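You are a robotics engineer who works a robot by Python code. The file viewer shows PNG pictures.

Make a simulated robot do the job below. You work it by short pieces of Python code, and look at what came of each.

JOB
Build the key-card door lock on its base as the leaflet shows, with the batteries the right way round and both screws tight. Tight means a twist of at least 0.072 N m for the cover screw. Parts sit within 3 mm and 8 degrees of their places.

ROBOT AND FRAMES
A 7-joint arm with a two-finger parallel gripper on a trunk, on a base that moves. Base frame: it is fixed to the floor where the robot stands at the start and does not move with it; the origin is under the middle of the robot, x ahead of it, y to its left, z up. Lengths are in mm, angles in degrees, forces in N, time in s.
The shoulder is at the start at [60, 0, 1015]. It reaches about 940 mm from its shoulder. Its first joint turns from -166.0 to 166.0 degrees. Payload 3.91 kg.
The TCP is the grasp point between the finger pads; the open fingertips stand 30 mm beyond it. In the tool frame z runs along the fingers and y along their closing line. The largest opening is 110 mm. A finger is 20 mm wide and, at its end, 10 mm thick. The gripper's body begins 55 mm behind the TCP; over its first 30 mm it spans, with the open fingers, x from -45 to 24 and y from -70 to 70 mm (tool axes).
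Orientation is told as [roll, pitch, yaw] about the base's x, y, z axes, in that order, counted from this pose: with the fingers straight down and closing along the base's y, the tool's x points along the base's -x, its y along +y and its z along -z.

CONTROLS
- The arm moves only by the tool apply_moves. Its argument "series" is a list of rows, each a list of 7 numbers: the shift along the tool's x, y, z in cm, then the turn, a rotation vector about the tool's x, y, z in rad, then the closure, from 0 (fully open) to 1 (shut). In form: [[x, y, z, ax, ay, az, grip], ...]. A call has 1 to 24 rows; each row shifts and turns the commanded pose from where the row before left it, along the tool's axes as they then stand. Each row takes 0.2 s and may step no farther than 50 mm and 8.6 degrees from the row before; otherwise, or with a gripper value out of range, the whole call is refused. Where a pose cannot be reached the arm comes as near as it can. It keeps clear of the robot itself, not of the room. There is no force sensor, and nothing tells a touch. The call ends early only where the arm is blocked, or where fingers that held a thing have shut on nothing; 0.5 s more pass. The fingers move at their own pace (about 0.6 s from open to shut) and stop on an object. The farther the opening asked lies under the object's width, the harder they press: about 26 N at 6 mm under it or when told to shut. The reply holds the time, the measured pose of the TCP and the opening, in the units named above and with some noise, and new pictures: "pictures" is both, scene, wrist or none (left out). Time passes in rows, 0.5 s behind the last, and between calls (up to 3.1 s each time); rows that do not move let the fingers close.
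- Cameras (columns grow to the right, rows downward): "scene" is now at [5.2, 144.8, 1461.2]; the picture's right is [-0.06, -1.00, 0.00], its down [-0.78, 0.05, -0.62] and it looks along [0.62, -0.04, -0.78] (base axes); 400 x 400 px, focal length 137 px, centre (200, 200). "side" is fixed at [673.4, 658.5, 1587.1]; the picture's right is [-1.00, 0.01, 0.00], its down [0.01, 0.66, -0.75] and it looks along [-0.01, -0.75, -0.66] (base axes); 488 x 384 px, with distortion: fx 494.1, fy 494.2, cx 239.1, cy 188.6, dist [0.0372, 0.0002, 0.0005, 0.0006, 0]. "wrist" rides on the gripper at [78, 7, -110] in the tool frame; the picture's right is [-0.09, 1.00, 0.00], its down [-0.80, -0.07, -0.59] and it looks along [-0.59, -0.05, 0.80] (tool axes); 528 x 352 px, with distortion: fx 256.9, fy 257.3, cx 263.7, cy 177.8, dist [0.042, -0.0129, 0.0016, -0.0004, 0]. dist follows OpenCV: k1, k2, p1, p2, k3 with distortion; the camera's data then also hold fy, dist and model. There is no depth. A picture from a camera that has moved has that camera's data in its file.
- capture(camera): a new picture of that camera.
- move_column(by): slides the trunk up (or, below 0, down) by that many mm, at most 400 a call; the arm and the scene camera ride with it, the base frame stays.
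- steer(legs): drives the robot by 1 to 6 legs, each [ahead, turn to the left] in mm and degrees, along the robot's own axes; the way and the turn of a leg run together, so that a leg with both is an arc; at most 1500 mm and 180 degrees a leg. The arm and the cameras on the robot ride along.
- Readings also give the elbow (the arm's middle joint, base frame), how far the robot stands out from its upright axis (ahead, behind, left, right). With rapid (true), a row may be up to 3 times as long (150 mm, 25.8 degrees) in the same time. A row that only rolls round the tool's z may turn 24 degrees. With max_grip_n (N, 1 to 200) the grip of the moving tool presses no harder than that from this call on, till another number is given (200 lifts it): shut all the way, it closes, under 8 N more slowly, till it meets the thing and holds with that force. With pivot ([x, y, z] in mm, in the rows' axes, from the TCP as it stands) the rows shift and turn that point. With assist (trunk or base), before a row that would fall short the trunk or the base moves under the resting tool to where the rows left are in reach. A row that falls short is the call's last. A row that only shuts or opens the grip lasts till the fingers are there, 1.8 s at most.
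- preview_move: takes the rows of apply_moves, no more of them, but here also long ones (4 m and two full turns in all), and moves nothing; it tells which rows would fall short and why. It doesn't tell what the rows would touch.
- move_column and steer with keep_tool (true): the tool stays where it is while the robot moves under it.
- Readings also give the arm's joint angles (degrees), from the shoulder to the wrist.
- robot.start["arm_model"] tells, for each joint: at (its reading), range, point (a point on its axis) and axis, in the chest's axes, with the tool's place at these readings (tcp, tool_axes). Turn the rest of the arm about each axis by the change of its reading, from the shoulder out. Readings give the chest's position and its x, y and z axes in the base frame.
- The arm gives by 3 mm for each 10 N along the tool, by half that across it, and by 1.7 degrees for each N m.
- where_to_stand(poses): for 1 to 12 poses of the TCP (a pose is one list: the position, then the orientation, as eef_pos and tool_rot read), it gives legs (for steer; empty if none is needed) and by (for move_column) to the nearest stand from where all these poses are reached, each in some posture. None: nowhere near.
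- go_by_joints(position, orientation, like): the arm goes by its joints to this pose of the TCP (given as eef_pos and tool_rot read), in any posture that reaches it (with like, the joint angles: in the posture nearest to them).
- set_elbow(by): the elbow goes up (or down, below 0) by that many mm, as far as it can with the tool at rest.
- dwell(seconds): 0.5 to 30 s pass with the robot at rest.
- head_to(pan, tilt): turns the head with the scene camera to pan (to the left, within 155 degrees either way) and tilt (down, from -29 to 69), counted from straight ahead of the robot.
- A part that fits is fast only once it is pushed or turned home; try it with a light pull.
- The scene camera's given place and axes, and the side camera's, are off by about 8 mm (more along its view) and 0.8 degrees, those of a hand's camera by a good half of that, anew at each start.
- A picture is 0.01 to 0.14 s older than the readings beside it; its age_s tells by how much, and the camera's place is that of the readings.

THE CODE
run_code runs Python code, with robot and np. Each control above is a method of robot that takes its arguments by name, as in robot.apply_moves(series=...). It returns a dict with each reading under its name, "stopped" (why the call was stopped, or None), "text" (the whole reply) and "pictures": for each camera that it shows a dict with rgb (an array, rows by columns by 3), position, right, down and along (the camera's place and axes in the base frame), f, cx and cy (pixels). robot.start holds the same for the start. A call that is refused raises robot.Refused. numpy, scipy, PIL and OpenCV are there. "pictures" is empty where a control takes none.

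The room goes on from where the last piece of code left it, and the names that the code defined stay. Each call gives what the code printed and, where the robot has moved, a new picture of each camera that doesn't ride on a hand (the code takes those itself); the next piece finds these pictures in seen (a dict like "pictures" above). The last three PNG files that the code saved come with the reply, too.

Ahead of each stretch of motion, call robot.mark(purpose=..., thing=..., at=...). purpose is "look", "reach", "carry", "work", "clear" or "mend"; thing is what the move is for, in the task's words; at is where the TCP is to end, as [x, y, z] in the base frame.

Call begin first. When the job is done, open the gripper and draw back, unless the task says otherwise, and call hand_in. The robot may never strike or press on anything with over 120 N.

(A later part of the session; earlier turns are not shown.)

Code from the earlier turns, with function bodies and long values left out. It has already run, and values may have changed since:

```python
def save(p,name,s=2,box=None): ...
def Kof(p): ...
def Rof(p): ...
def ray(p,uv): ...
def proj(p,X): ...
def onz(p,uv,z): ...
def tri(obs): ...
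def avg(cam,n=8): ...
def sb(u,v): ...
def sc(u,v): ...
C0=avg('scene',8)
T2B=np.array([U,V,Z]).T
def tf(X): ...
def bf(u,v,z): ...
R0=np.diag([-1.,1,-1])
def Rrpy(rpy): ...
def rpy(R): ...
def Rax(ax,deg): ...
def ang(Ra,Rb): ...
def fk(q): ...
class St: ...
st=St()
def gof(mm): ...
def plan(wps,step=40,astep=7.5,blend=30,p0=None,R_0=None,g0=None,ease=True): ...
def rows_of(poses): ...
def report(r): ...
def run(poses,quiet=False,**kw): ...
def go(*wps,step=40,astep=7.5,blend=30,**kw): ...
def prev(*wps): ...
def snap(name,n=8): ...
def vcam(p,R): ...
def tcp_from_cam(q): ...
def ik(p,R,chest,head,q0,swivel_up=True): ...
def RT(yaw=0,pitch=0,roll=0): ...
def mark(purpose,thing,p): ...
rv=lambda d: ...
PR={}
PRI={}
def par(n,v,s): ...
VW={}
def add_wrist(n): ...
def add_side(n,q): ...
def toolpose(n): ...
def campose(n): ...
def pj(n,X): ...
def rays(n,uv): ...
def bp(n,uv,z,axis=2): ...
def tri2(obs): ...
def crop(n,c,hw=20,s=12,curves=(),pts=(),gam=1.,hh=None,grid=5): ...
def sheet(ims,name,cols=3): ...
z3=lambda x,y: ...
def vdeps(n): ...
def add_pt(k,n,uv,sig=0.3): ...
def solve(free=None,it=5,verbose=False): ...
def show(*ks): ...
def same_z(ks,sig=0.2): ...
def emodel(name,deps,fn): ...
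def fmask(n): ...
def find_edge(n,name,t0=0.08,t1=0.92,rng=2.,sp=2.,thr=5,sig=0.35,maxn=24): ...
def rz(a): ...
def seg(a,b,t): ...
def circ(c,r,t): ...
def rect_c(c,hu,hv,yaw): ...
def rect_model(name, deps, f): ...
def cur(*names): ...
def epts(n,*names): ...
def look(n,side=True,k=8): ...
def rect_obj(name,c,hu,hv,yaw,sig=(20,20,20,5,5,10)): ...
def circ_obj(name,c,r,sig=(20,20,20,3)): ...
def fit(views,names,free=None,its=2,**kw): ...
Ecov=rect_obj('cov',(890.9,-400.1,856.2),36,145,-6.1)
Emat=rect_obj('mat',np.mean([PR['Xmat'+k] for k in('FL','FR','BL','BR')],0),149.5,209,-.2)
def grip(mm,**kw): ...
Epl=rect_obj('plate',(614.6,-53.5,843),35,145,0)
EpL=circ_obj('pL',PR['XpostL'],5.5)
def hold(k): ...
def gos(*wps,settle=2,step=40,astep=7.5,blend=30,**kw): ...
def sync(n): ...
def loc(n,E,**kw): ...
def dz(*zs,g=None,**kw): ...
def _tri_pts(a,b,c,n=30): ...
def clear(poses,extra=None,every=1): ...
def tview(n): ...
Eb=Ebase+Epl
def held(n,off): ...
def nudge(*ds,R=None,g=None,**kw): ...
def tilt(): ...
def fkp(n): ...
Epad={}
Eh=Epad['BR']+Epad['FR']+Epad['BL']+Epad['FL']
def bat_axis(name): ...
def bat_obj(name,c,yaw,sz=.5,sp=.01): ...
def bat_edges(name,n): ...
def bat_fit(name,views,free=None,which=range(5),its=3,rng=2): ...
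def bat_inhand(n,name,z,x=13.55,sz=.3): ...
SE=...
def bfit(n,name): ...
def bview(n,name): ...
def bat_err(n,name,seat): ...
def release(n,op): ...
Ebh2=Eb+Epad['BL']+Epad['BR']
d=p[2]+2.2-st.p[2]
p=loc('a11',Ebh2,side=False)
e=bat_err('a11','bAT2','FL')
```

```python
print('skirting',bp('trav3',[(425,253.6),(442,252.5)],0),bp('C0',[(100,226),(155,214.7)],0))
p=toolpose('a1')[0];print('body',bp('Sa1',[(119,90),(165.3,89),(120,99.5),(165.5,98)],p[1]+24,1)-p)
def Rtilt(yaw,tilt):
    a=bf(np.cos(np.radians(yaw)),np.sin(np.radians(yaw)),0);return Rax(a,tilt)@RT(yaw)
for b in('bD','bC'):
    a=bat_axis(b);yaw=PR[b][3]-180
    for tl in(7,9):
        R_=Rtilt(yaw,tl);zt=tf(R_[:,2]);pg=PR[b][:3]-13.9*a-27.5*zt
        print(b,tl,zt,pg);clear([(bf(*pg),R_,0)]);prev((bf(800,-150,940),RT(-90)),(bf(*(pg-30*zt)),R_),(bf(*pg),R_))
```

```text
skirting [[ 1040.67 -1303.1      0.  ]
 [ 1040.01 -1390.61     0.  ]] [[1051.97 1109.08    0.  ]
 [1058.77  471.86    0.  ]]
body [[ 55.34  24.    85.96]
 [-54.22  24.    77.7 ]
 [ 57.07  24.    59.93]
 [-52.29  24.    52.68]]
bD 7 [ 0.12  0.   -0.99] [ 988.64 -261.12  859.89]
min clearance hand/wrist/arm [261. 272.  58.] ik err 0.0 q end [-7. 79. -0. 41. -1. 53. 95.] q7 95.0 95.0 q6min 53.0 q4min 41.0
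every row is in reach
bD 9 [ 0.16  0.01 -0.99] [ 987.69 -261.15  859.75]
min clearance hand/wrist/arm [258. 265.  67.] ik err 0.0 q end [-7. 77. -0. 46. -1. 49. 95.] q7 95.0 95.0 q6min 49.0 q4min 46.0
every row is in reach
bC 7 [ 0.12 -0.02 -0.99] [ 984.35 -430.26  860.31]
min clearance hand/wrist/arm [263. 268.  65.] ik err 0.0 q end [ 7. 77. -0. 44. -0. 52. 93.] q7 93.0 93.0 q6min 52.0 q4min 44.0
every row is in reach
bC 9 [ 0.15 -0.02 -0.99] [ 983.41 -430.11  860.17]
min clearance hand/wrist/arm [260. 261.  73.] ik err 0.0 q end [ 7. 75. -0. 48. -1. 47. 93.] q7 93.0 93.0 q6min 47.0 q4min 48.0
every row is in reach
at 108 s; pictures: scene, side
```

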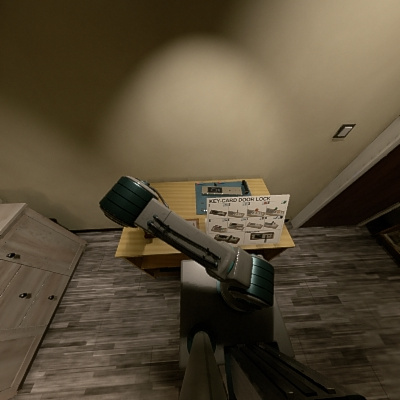

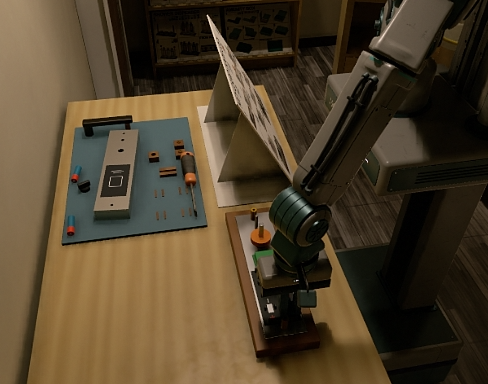

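```python
mark('clear','battery',bf(599,51,915))
q=release('a11',20)
a=bat_axis('bD');RD=Rtilt(PR['bD'][3]-180,8);ztD=tf(RD[:,2]);pgD=PR['bD'][:3]-13.9*a-28*ztD
mark('reach','battery',bf(*pgD))
ps=plan([(bf(q[0],q[1],915),None,20,15),(bf(700,10,945),None,22),(bf(935,-240,925),RD,22)],blend=40);clear(ps,every=2)
run(ps)
p=loc('c1',Ecov+Emat[2:])
bat_obj('bD2',PR['bD'][:3],PR['bD'][3],sz=.2);PRI['bD2'][0][2]=833
bat_fit('bD2',['c1'],rng=2.5);show('bD','bD2')
sheet([crop('c1',(264,235),200,4,hh=116,curves=cur(*bat_edges('bD2','c1')))],'a.png')
```

```text
t 109.0 uvz [598.08  51.22 880.7 ] err [-1.56 -0.59  0.26] rot [0.1, -0.1, -80.1] aerr 0.17 open 21.1 q [-66.3, 53.4, -21.8, 100.4, 33.5, 32.7, 114.2] elb [ 412.  -56. 1365.] chest [ 206.58 -349.89 1164.3 ]  
min clearance hand/wrist/arm [154. 169. 128.] ik err 0.0 q end [-9. 61. -0. 67. -1. 44. 98.] q7 98.0 140.0 q6min 29.0 q4min 67.0
time_s: 110.2
eef_pos: [585.1, 154.3, 912.0]
tool_rot: [0.2, 0.0, -80.1]
opening: 20.5
joint angles: [-67.2, 50.0, -23.8, 100.9, 31.9, 35.6, 115.0]
elbow: [407.9, 3.4, 1382.1]
joints allow a turn about the tool's z of: [80.0, -360.0]
trunk travel left (down, up): [-610.0, 0.0]
robot x, y, heading: [265.2, -307.0, 10.2]
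stands out: [456.0, 259.0, 501.0, 258.0]
chest position: [264.2, -308.6, 1164.3]
chest axes: [[0.984, 0.1779, -0.0001], [-0.1779, 0.984, -0.0004], [0.0, 0.0004, 1.0]]
head pan, tilt: [-3.6, 51.6]
stopped in row 3: the held thing left the tool; the commanded pose is now the measured one
t 110.2 uvz [603.    50.35 912.  ] err [-332.    290.35  -13.  ] rot [0.2, 0.0, -80.1] aerr 8.17 open 20.5 q [-67.2, 50.0, -23.8, 100.9, 31.9, 35.6, 115.0] elb [ 402.  -67. 1382.] chest [ 206.6  -349.79 1164.3 ] STOP stopped in row 3: the held thing left the tool; the commanded pose is now the measured one
Traceback (most recent call last):
  File "code83", line 7, in <module>
    run(ps)
    ~~~^^^^
  File "code5", line 57, in run
    if r['stopped']: print(r['text']); report(r); raise RuntimeError('stopped')
                                                  ^^^^^^^^^^^^^^^^^^^^^^^^^^^^^
RuntimeError: stopped
at 110 s; pictures: scene, side
```

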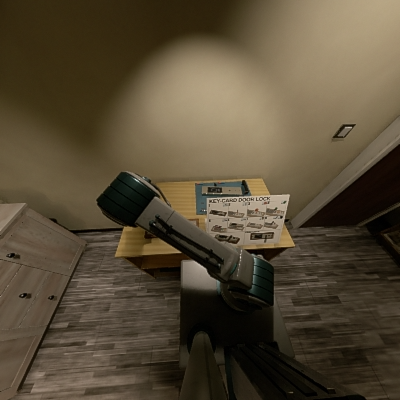

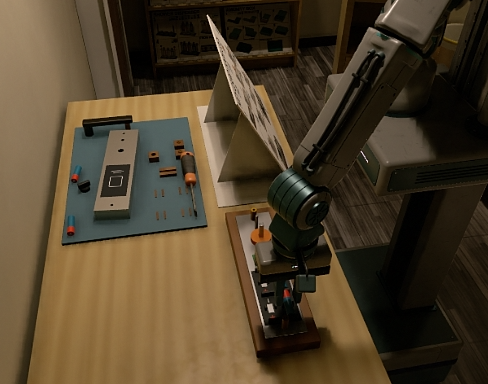

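```python
st.p=np.array(st.last['eef_pos']);st.R=Rrpy(st.last['tool_rot']);st.g=gof(20)
p=loc('a12',Ebh2)
bat_obj('bA3',SE['FL']+[0,.3,0],-90,sz=1,sp=3);bat_fit('bA3',['a12']);show('bA3')
sheet([crop('a12',(254,205),80,6,gam=.6,curves=cur(*bat_edges('bA3','a12')))],'a.png')
```

```text
a12 pose [603.45  50.41 912.67] cmd [603.    50.35 912.  ] diff [0.45 0.06 0.67] rpy [  0.23   0.01 -90.11] op 20.5
  vis [604.22  49.6  912.3 ] vs cmd [ 1.22 -0.75  0.3 ] rpy [  0.29  -0.03 -90.08] +- [0.12 0.09 0.18]
bA3 [599.11  39.09 855.7  -90.17  -0.55] +- [0.07 0.59 0.91 0.24 0.81]
at 110 s; pictures: a.png
```

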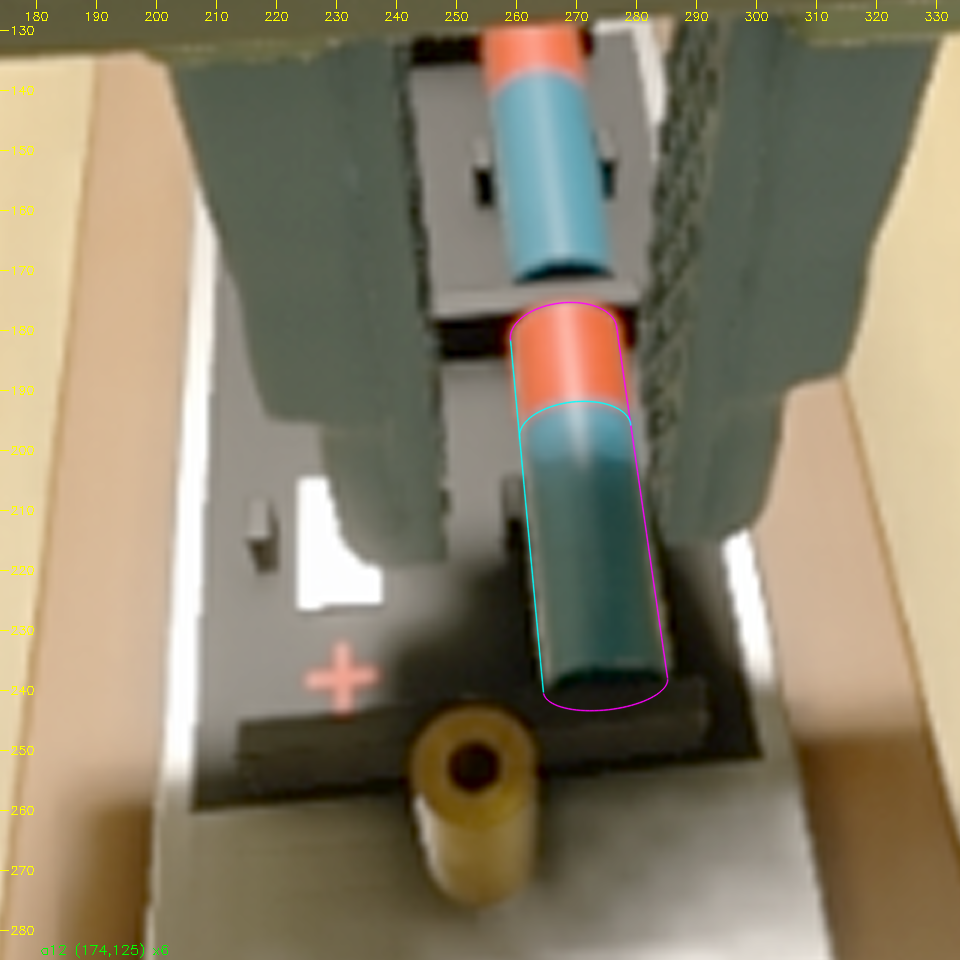

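```python
st.p=bf(603.8,50,912.4);st.R=T2B@Rrpy([.25,0,-90.1])
mark('reach','battery',bf(*pgD))
ps=plan([(bf(690,10,940),RT(-90),22),(bf(935,-240,925),RD,23.5)],blend=40)
run(ps)
p=loc('c1',Ecov+Emat[2:])
bat_obj('bD2',PR['bD'][:3],PR['bD'][3],sz=.2);PRI['bD2'][0][2]=833
bat_fit('bD2',['c1'],rng=2.5);show('bD','bD2')
sheet([crop('c1',(264,235),200,4,hh=116,curves=cur(*bat_edges('bD2','c1')))],'a.png')
```

```text
t 113.3 uvz [ 933.5  -238.32  925.3 ] err [-1.5   1.68  0.3 ] rot [7.8, 0.0, -77.7] aerr 0.20 open 23.2 q [-21.7, 63.4, -23.4, 67.3, 27.4, 46.6, 81.8] elb [ 604. -230. 1307.] chest [ 206.47 -349.97 1164.3 ]  
c1 pose [ 933.43 -238.22  925.1 ] cmd [ 935. -240.  925.] diff [-1.57  1.78  0.1 ] rpy [  7.76   0.06 -87.7 ] op 23.2
  vis [ 934.48 -238.81  924.42] vs cmd [-0.52  1.19 -0.58] rpy [  7.81  -0.   -87.67] +- [0.15 0.15 0.2 ]
bD [ 991.42 -247.09  832.59   92.34    0.  ] +- [0.3  0.38 0.33 0.66 0.01]
bD2 [ 991.09 -246.34  832.99   91.58    0.  ] +- [0.08 0.1  0.19 0.24 0.01]
at 113 s; pictures: scene, side, a.png
```

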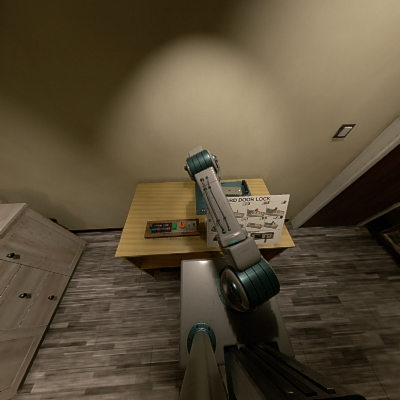

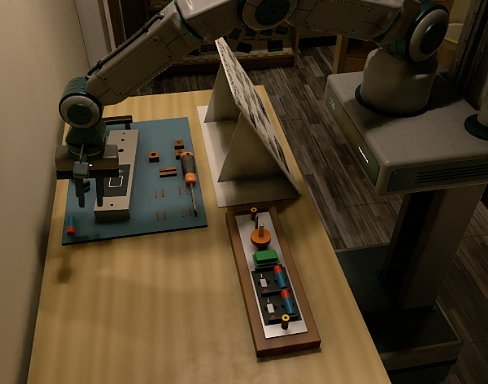

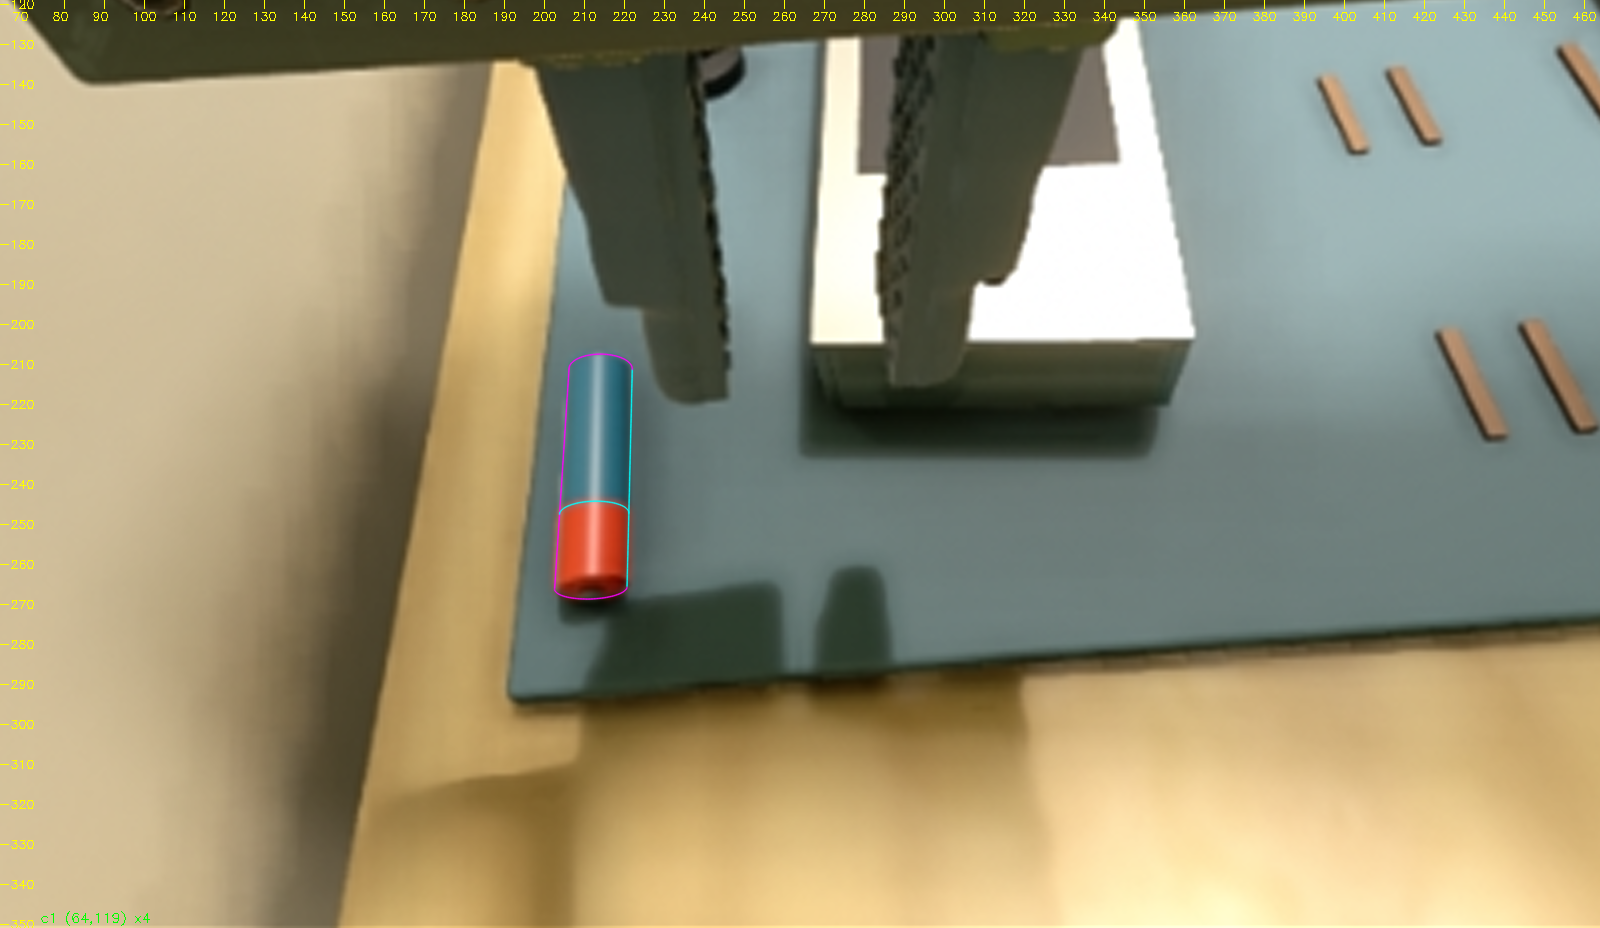

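```python
a=bat_axis('bD2');RD=Rtilt(PR['bD2'][3]-180,8);ztD=tf(RD[:,2]);pgD=PR['bD2'][:3]-14.0*a-28*ztD
gos((bf(*(pgD-38*ztD)),RD,23.5,30),(bf(*(pgD-16*ztD)),RD,23.5,15),blend=15,settle=1)
p=loc('c2',Ecov+Emat[2:]+bat_edges('bD2','c2'))
print((PR['bD2'][:3]-p)@toolpose('c2')[1]@R0)
sheet([crop('c2',(264,215),80,5,curves=cur(*bat_edges('bD2','c2'))),crop('Sc2',(170,120),133,3)],'a.png')
```

```text
t 114.6 uvz [ 985.23 -260.54  876.5 ] err [-0.13 -0.04 -0.06] rot [7.7, 0.0, -78.2] aerr 0.37 open 23.2 q [-15.7, 76.7, -23.4, 46.2, 27.1, 53.4, 84.5] elb [ 634. -260. 1220.] chest [ 206.76 -350.02 1164.3 ]  
c2 pose [ 985.19 -260.44  875.86] cmd [ 985.35 -260.51  876.56] diff [-0.17  0.07 -0.69] rpy [  7.7   -0.06 -88.21] op 23.2
  vis [ 985.31 -260.2   875.16] vs cmd [-0.04  0.3  -1.4 ] rpy [  7.7   -0.15 -88.21] +- [0.07 0.09 0.15]
[-13.78   0.5  -42.59]
at 115 s; pictures: scene, side, a.png
```

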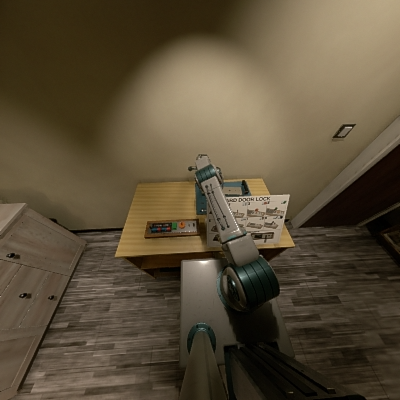

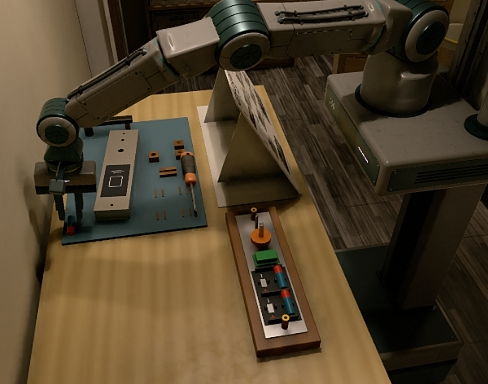

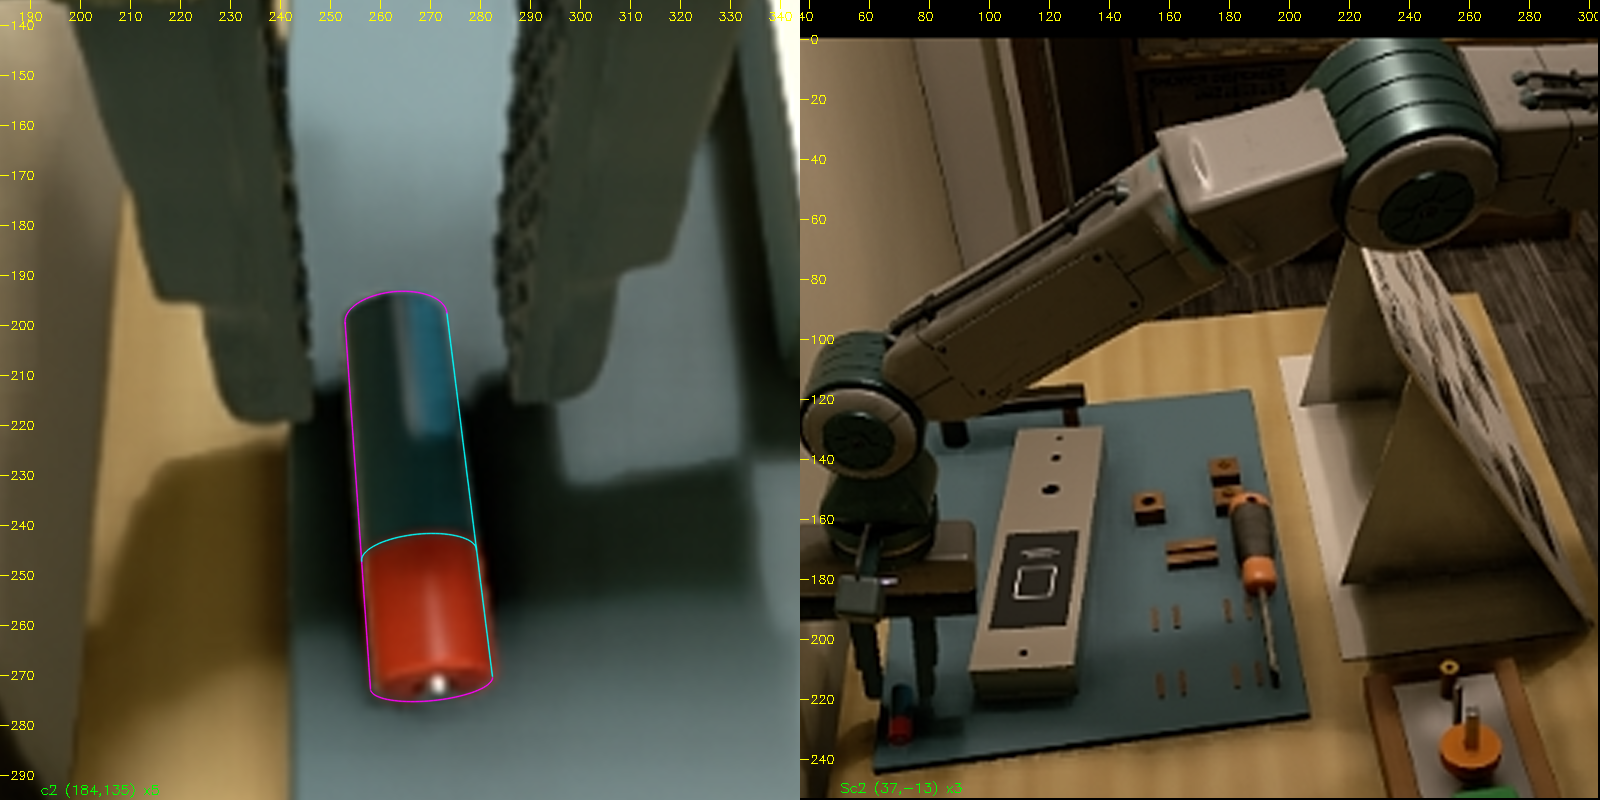

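```python
g=st.g;p0=st.p+bf(.4,-.2,0);zt=RD[:,2]
run([(p0+7*zt,RD,g),(p0+13*zt,RD,g),(p0+15.2*zt,RD,g),(p0+15.2*zt,RD,1.)])
p=loc('c3',Ecov+Emat[2:],side=False)
rel=(PR['bD2'][:3]-p)@toolpose('c3')[1]@R0;print(rel)
def bat_inhand2(n,name,z,x,sz=.3):
    t=tview(n);bat_obj(name,(x,0,z),180,sz=sz,sp=.3);PRI[name][1][1]=.3;PRI[name][1][3]=.5
    bat_fit(name,[t],which=(2,3,4),rng=3,its=2);ks=bat_edges(name,t)
    for k in ks[:2]: find_edge(t,k,.55,.95,rng=1.2,thr=3)
    solve([name]);show(name)
    return crop(t,(264,220),55,8,curves=cur(*ks),gam=.7)
sheet([bat_inhand2('c3','bDT',rel[2],rel[0])],'a.png')
```

```text
t 116.0 uvz [ 988.85 -261.28  861.6 ] err [ 0.98 -0.63  0.09] rot [7.7, 0.0, -78.2] aerr 0.37 open 12.9 q [-15.2, 78.9, -23.3, 43.7, 27.1, 53.4, 85.0] elb [ 637. -266. 1206.] chest [ 206.55 -350.08 1164.3 ]  
c3 pose [ 988.58 -261.28  861.53] cmd [ 987.87 -260.65  861.51] diff [ 0.71 -0.64  0.03] rpy [  7.69  -0.04 -88.17] op 12.9
  vis [ 988.57 -262.5   859.22] vs cmd [ 0.7  -1.86 -2.28] rpy [  7.8   -0.12 -88.22] +- [0.2  0.1  0.17]
[-16.13  -0.56 -26.37]
bDT [-15.6    0.14 -26.42 180.47   0.82] +- [0.11 0.08 0.24 0.28 0.25]
at 116 s; pictures: scene, side, a.png
```

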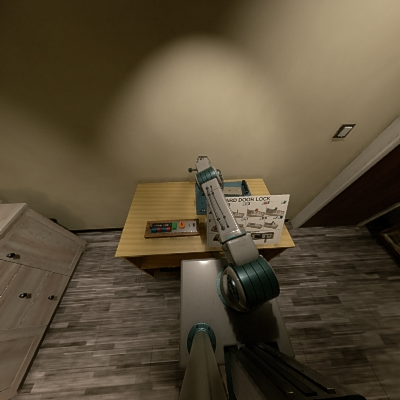

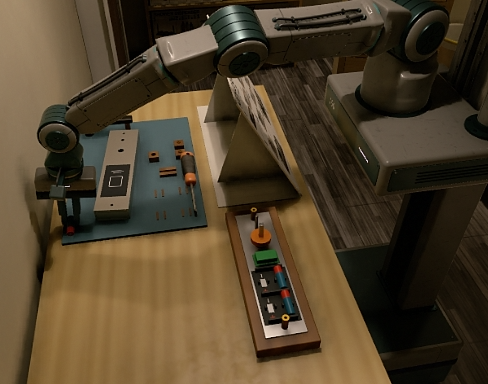

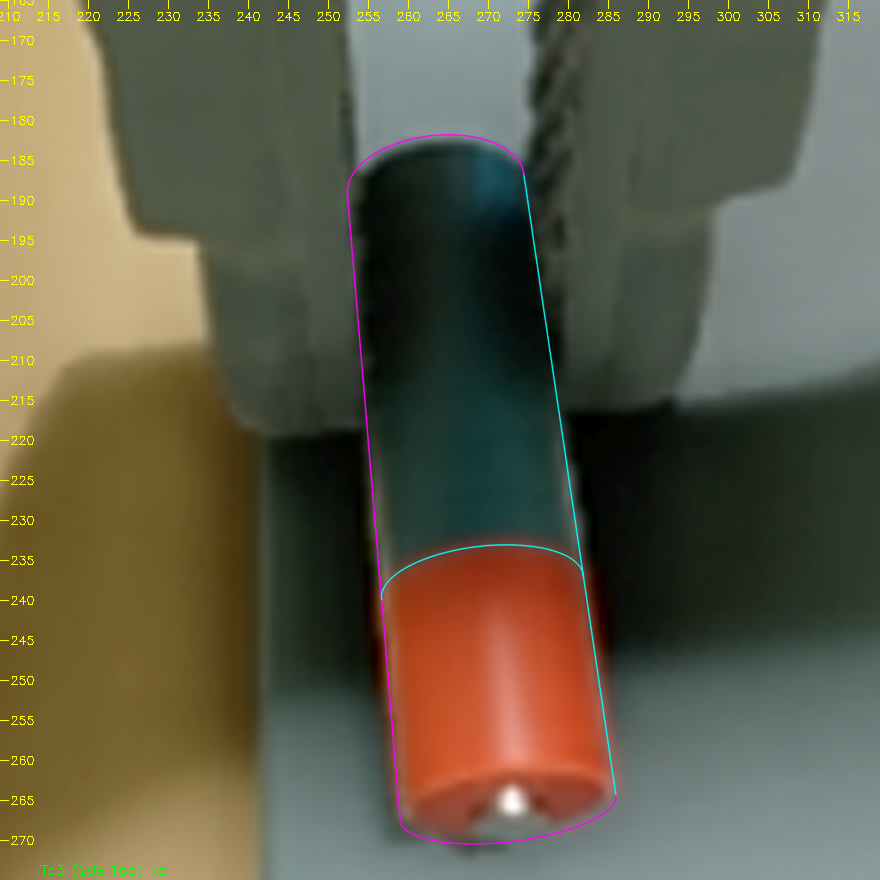

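```python
def bat_inhand2(n,name,z,x,sz=.6):
    t=tview(n);bat_obj(name,(x,0,z),180,sz=sz,sp=.15);PRI[name][1][1]=.3;PRI[name][1][3]=.5
    bat_fit(name,[t],which=(2,3,4),rng=2,its=2);ks=bat_edges(name,t)
    for k in ks[:2]: find_edge(t,k,.55,.95,rng=1.2,thr=3)
    solve([name]);show(name)
    return crop(t,(264,220),58,8,curves=cur(*ks),gam=.7)
bat_inhand2('c3','bDT',-28.1,-15)
x=PR['bDT'][0]-.3;s=SE['BR']
mark('carry','battery',bf(s[0],s[1]+x,883))
ps=plan([(st.p-35*zt,None,0,22),(bf(920,-220,935),Rtilt(-89,6),0),(bf(740,-80,940),RT(-90.2),0),(bf(s[0]+15,s[1]+x,928),RT(-90.2),0),(bf(s[0]+1,s[1]+x,899.5),RT(-90.2),0,15)],blend=50);clear(ps,every=2)
run(ps+[ps[-1]]*2)
Ebh3=Eb+Epad['BL']+EpL
p=loc('c4',Ebh3)
im2=bat_inhand2('c4','bDT2',PR['bDT'][2],PR['bDT'][0],.3);e=bat_err('c4','bDT2','BR')
sheet([crop('c4',(284,235),110,4,hh=116,gam=.6,curves=cur(*Epl,*Eh)),im2],'a.png')
```

```text
bDT [-14.46   0.08 -28.56 180.56   0.17] +- [0.11 0.08 0.27 0.29 0.14]
min clearance hand/wrist/arm [134. 147.  90.] ik err 0.0 q end [-41.  46.  -0. 109.   0.  26. 131.] q7 96.0 131.0 q6min 26.0 q4min 49.0
t 119.7 uvz [629.72 -31.94 900.6 ] err [-0.93  0.38  1.1 ] rot [-0.1, 0.2, -80.0] aerr 0.30 open 12.9 q [-57.2, 47.6, -20.9, 108.9, 33.1, 29.6, 103.4] elb [ 441.  -99. 1397.] chest [ 206.56 -349.99 1164.  ]  
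c4 pose [630.18 -32.08 900.15] cmd [630.65 -32.31 899.5 ] diff [-0.47  0.24  0.65] rpy [ -0.16   0.15 -90.01] op 12.9
  vis [631.24 -32.64 899.82] vs cmd [ 0.59 -0.32  0.32] rpy [ -0.1    0.15 -90.01] +- [0.1  0.09 0.17]
bDT2 [-14.64  -0.1  -28.25 180.14   0.17] +- [0.09 0.09 0.21 0.31 0.14]
battery - seat [ 1.44 -0.07 17.12]
at 120 s; pictures: scene, side, a.png
```

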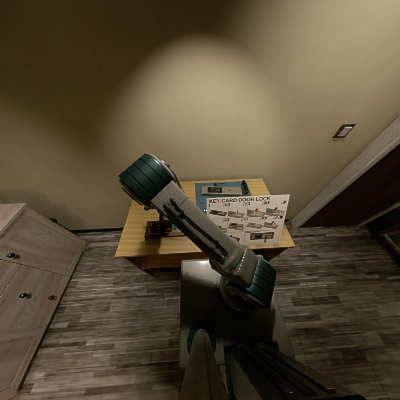

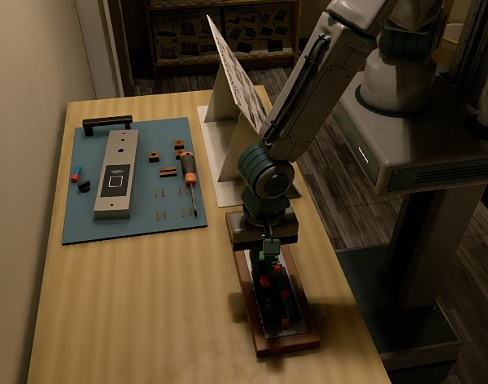

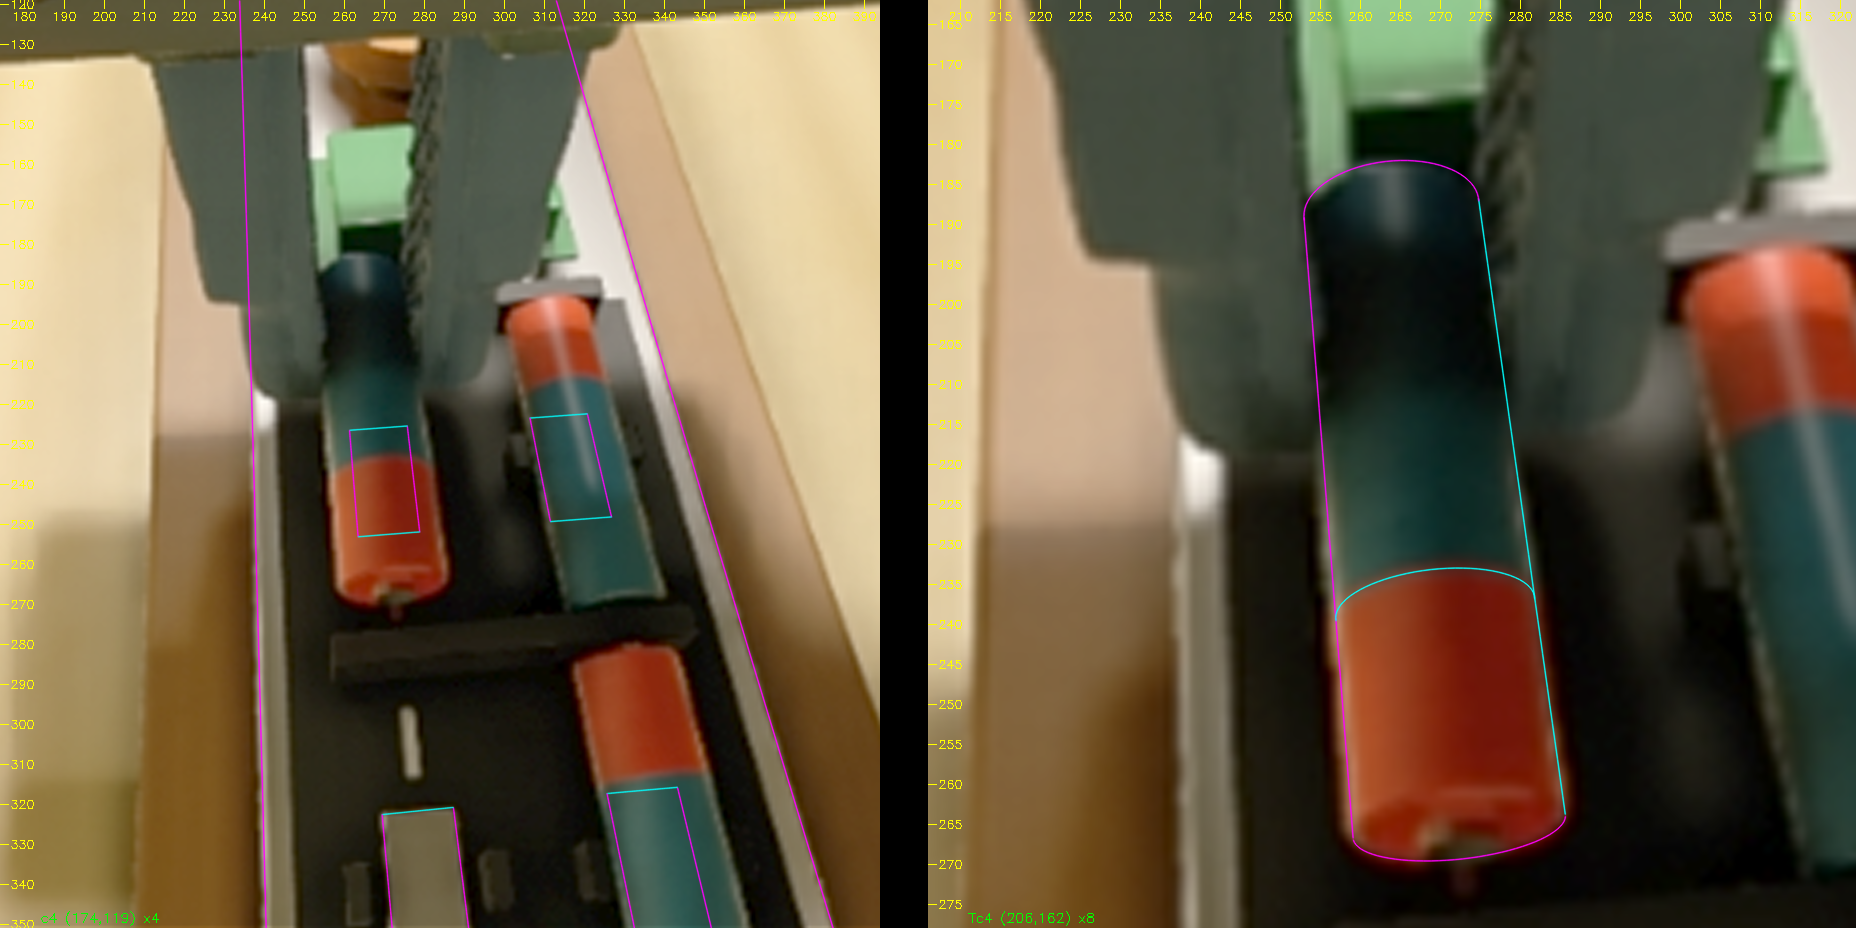

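```python
mark('work','battery',bf(629.7,-32.5,882.8))
nudge((-e[0],-e[1],-3),(0,0,-2))
p=loc('c5',Ebh3,side=False);e=bat_err('c5','bDT2','BR');tilt()
nudge((-.9*e[0],-.9*e[1],-1.5),(0,0,-3.5),(0,0,-4),(0,0,-3.2))
p=loc('c6',Ebh3,side=False);e=bat_err('c6','bDT2','BR');tilt()
def bview(n,name):
    t=tview(n);return crop(t,(274,225),60,7,curves=cur(*bat_edges(name,t)),gam=.6)
sheet([bview('c5','bDT2'),bview('c6','bDT2')],'a.png')
```

```text
t 120.5 uvz [629.45 -31.18 895.5 ] err [0.24 1.07 1.  ] rot [-0.1, 0.1, -80.0] aerr 0.25 open 12.9 q [-57.0, 48.3, -20.5, 108.9, 33.4, 28.9, 103.2] elb [ 445.  -99. 1393.] chest [ 206.58 -349.89 1164.  ]  
c5 pose [629.92 -31.99 895.17] cmd [629.21 -32.24 894.5 ] diff [0.72 0.26 0.67] rpy [ -0.15   0.12 -89.97] op 12.9
  vis [629.97 -31.85 894.06] vs cmd [ 0.76  0.39 -0.44] rpy [ -0.11   0.12 -89.95] +- [0.09 0.08 0.15]
battery - seat [ 0.15  0.7  11.35]
  tilt [1. 4.]
t 121.6 uvz [628.63 -32.35 887.8 ] err [-0.44  0.52  5.5 ] rot [-0.1, 0.4, -79.9] aerr 0.51 open 12.9 q [-56.2, 49.1, -19.6, 108.9, 34.0, 27.7, 102.5] elb [ 447.  -98. 1389.] chest [ 206.31 -350.25 1164.1 ]  
c6 pose [628.77 -32.4  886.66] cmd [629.07 -32.87 882.3 ] diff [-0.31  0.47  4.36] rpy [ -0.16   0.31 -89.87] op 12.9
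  vis [629.63 -33.   885.75] vs cmd [ 0.55 -0.13  3.45] rpy [ -0.1   0.3 -89.9] +- [0.08 0.07 0.15]
battery - seat [-0.2  -0.37  3.08]
  tilt [-2.  0.]
at 122 s; pictures: scene, side, a.png
```

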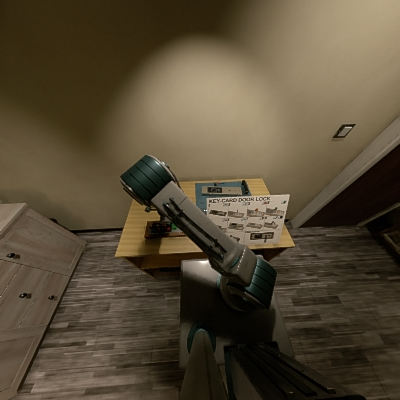

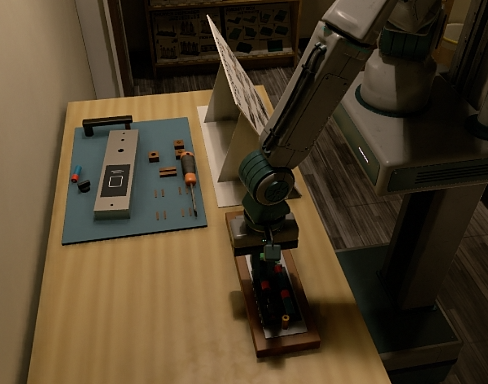

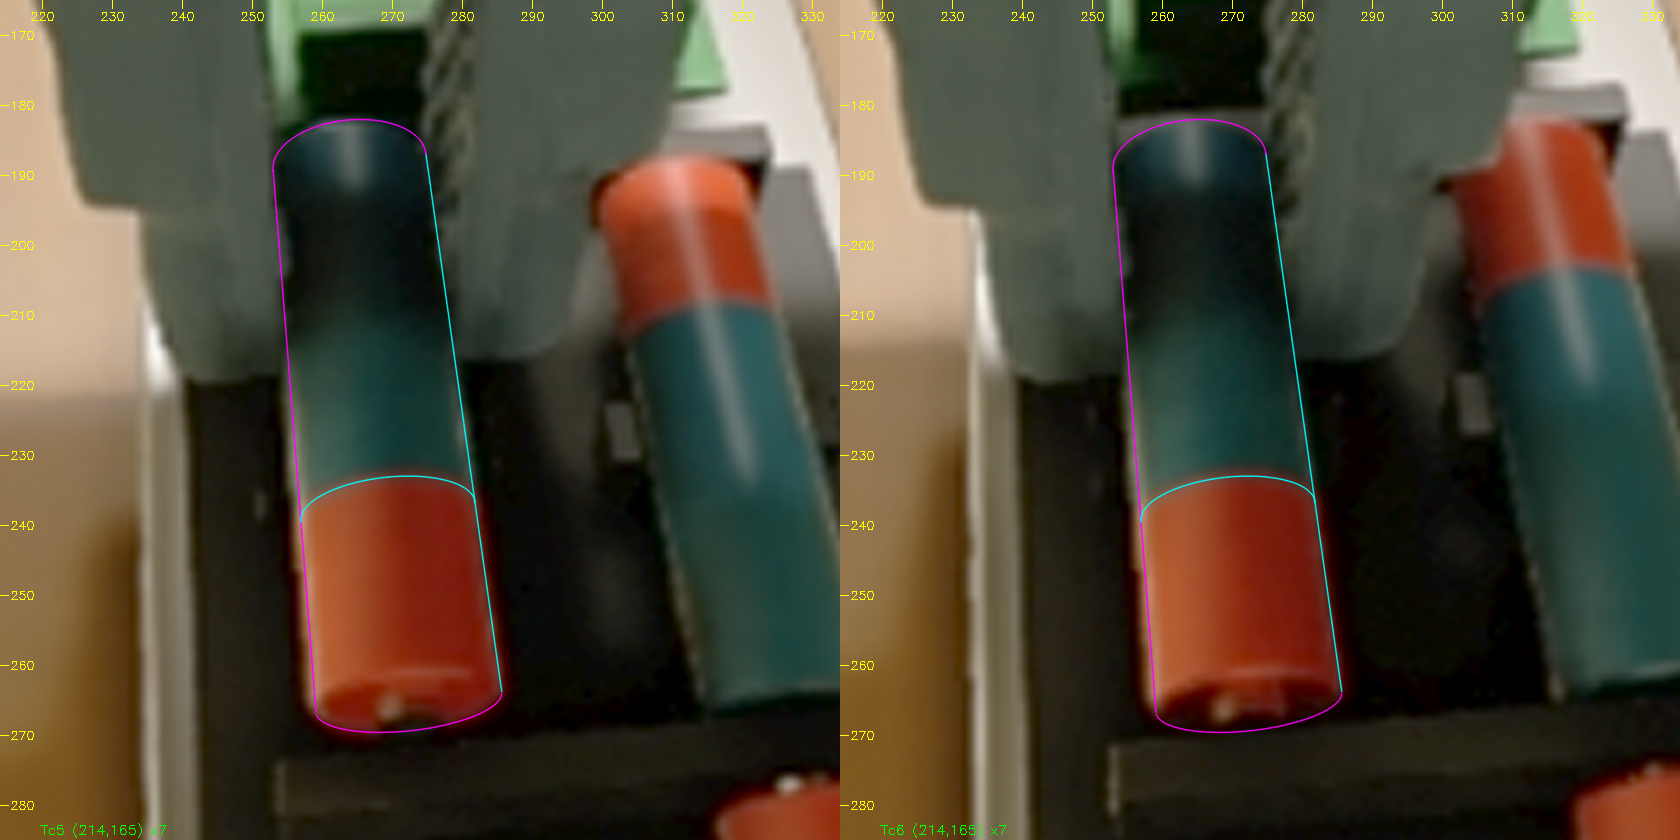

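```python
nudge((.1,.2,-2.5),(.1,.1,-3),(0,0,0))
p=loc('c7',Ebh3,side=False);e=bat_err('c7','bDT2','BR');tilt()
sheet([bview('c6','bDT2'),bview('c7','bDT2')],'a.png')
```

```text
t 122.2 uvz [628.08 -33.17 883.6 ] err [-1.19 -0.6   6.8 ] rot [-0.1, 0.4, -79.9] aerr 0.51 open 12.9 q [-56.0, 49.5, -19.4, 108.7, 34.2, 27.5, 102.3] elb [ 451.  -96. 1388.] chest [ 204.97 -351.53 1165.1 ]  
c7 pose [628.6  -32.98 883.3 ] cmd [629.27 -32.57 876.8 ] diff [-0.68 -0.41  6.5 ] rpy [ -0.14   0.39 -89.93] op 12.9
  vis [629.45 -33.08 882.81] vs cmd [ 0.17 -0.51  6.01] rpy [ -0.1    0.39 -89.9 ] +- [0.08 0.07 0.14]
battery - seat [-0.38 -0.4   0.17]
  tilt [-7. -4.]
at 122 s; pictures: scene, side, a.png
```

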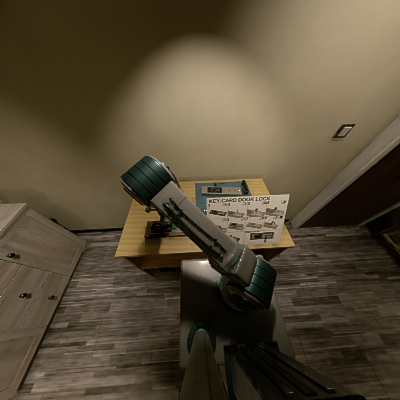

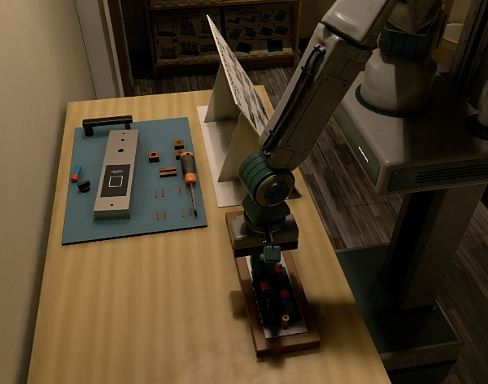

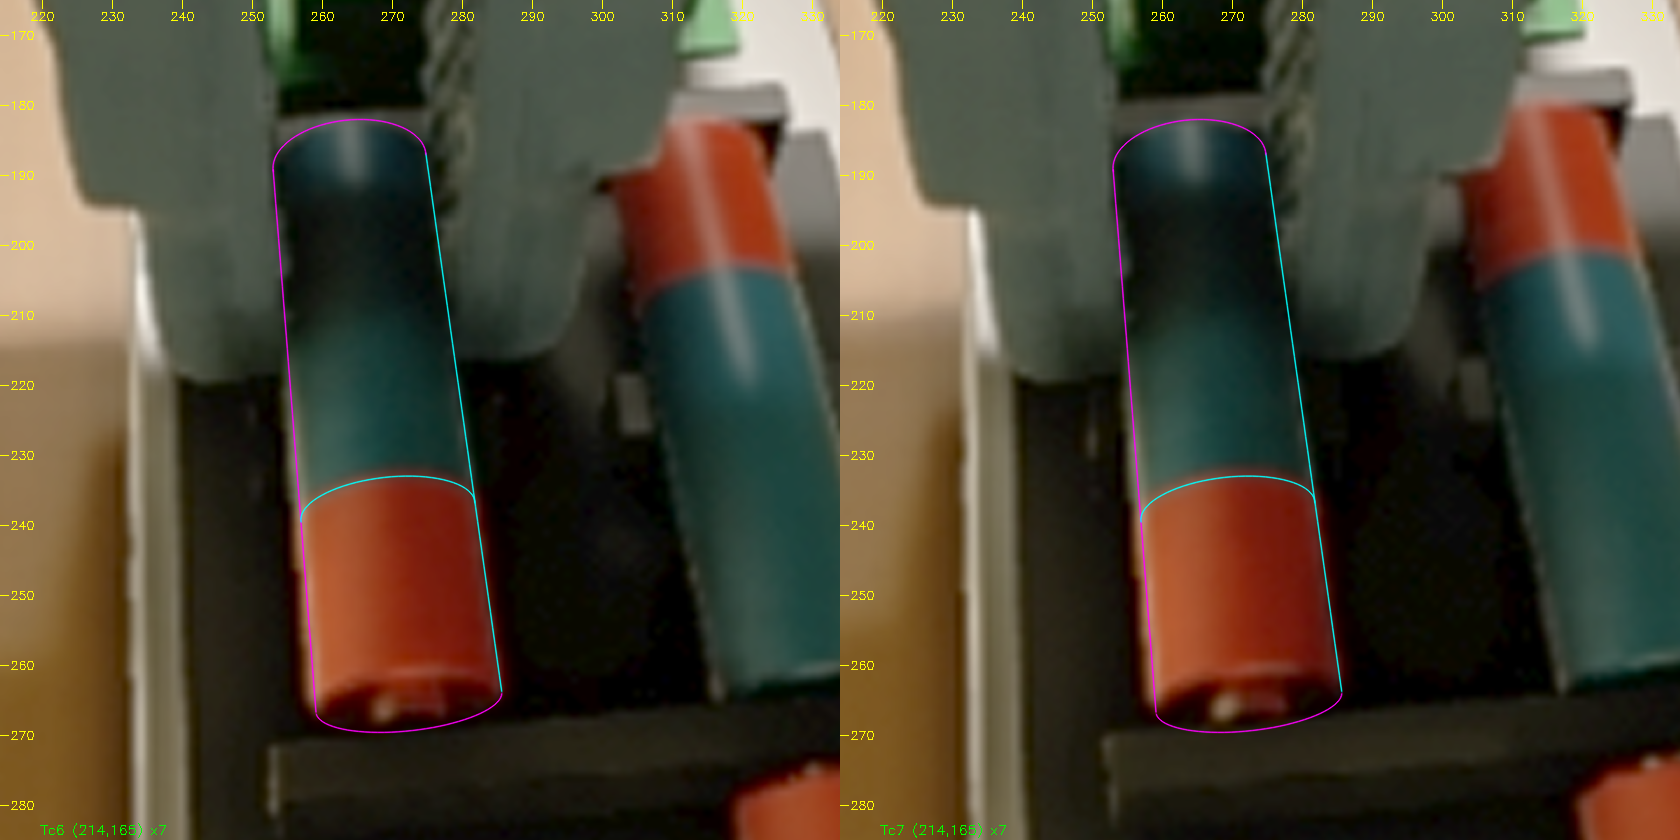

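```python
z0=p[2];d=p[2]+2.2-st.p[2]
nudge((0,0,d-2.5),(0,0,2.5),(0,0,0))
p=loc('c8',Ebh3,side=False);e=bat_err('c8','bDT2','BR');tilt()
assert p[2]-z0<.8
mark('clear','battery',bf(630,-33,915))
q=release('c8',19)
a=bat_axis('bC');RC=Rtilt(PR['bC'][3]-180,8);ztC=tf(RC[:,2]);pgC=PR['bC'][:3]-13.9*a-28*ztC
mark('reach','battery',bf(*pgC))
op=max(19,st.last['opening']+.3);st.g=gof(op)
ps=plan([(bf(q[0],q[1]+.3,915),None,op,15),(bf(740,-90,945),None,op),(bf(900,-300,935),Rtilt(-96,7),23.5),(bf(968,-420,905),RC,23.5,30)],blend=30);clear(ps,every=2)
run(ps)
p=loc('e1',Ecov+Emat[2:3])
bat_obj('bC2',PR['bC'][:3],PR['bC'][3],sz=.2);PRI['bC2'][0][2]=833
bat_fit('bC2',['e1'],rng=2.5);show('bC','bC2')
sheet([crop('e1',(264,235),200,4,hh=116,curves=cur(*bat_edges('bC2','e1')))],'a.png')
```

```text
t 122.9 uvz [628.12 -32.97 884.1 ] err [-1.16 -0.4  -0.91] rot [-0.2, -0.1, -79.9] aerr 0.37 open 12.8 q [-56.5, 49.4, -19.9, 108.7, 33.8, 28.0, 102.8] elb [ 449.  -93. 1384.] chest [ 207.32 -350.32 1164.7 ]  
c8 pose [628.19 -32.44 883.99] cmd [629.27 -32.57 885.01] diff [-1.09  0.13 -1.02] rpy [ -0.27  -0.1  -89.87] op 12.8
  vis [629.57 -32.82 883.41] vs cmd [ 0.3  -0.25 -1.6 ] rpy [ -0.22  -0.12 -89.91] +- [0.08 0.07 0.14]
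battery - seat [-0.31 -0.39  0.63]
  tilt [4. 5.]
t 123.7 uvz [628.73 -34.1  884.6 ] err [-0.72 -1.37  1.39] rot [-0.2, 0.0, -80.0] aerr 0.28 open 19.0 q [-56.5, 49.5, -19.9, 108.7, 33.8, 28.0, 102.8] elb [ 449.  -96. 1386.] chest [ 206.85 -350.65 1165.1 ]  
min clearance hand/wrist/arm [105. 125. 110.] ik err 0.0 q end [ 6. 68. -0. 56. -1. 48. 94.] q7 94.0 131.0 q6min 26.0 q4min 56.0
t 127.8 uvz [ 967.56 -421.21  903.9 ] err [-0.44 -1.21 -1.1 ] rot [7.7, 0.4, -88.7] aerr 0.58 open 22.1 q [-4.9, 70.0, -24.5, 56.7, 29.6, 50.7, 78.5] elb [ 633. -332. 1262.] chest [ 206.11 -350.82 1164.8 ]  
e1 pose [ 967.42 -421.29  903.14] cmd [ 968. -420.  905.] diff [-0.58 -1.29 -1.86] rpy [  7.75   0.38 -98.73] op 22.1
  vis [ 968.09 -421.36  903.31] vs cmd [ 0.09 -1.36 -1.69] rpy [  7.75   0.38 -98.72] +- [0.11 0.48 0.16]
bC [ 989.83 -417.06  833.01   81.      0.  ] +- [0.31 0.24 0.31 0.56 0.01]
bC2 [ 990.1  -417.58  832.97   80.82    0.  ] +- [0.05 0.09 0.19 0.21 0.01]
at 128 s; pictures: scene, side, a.png
```

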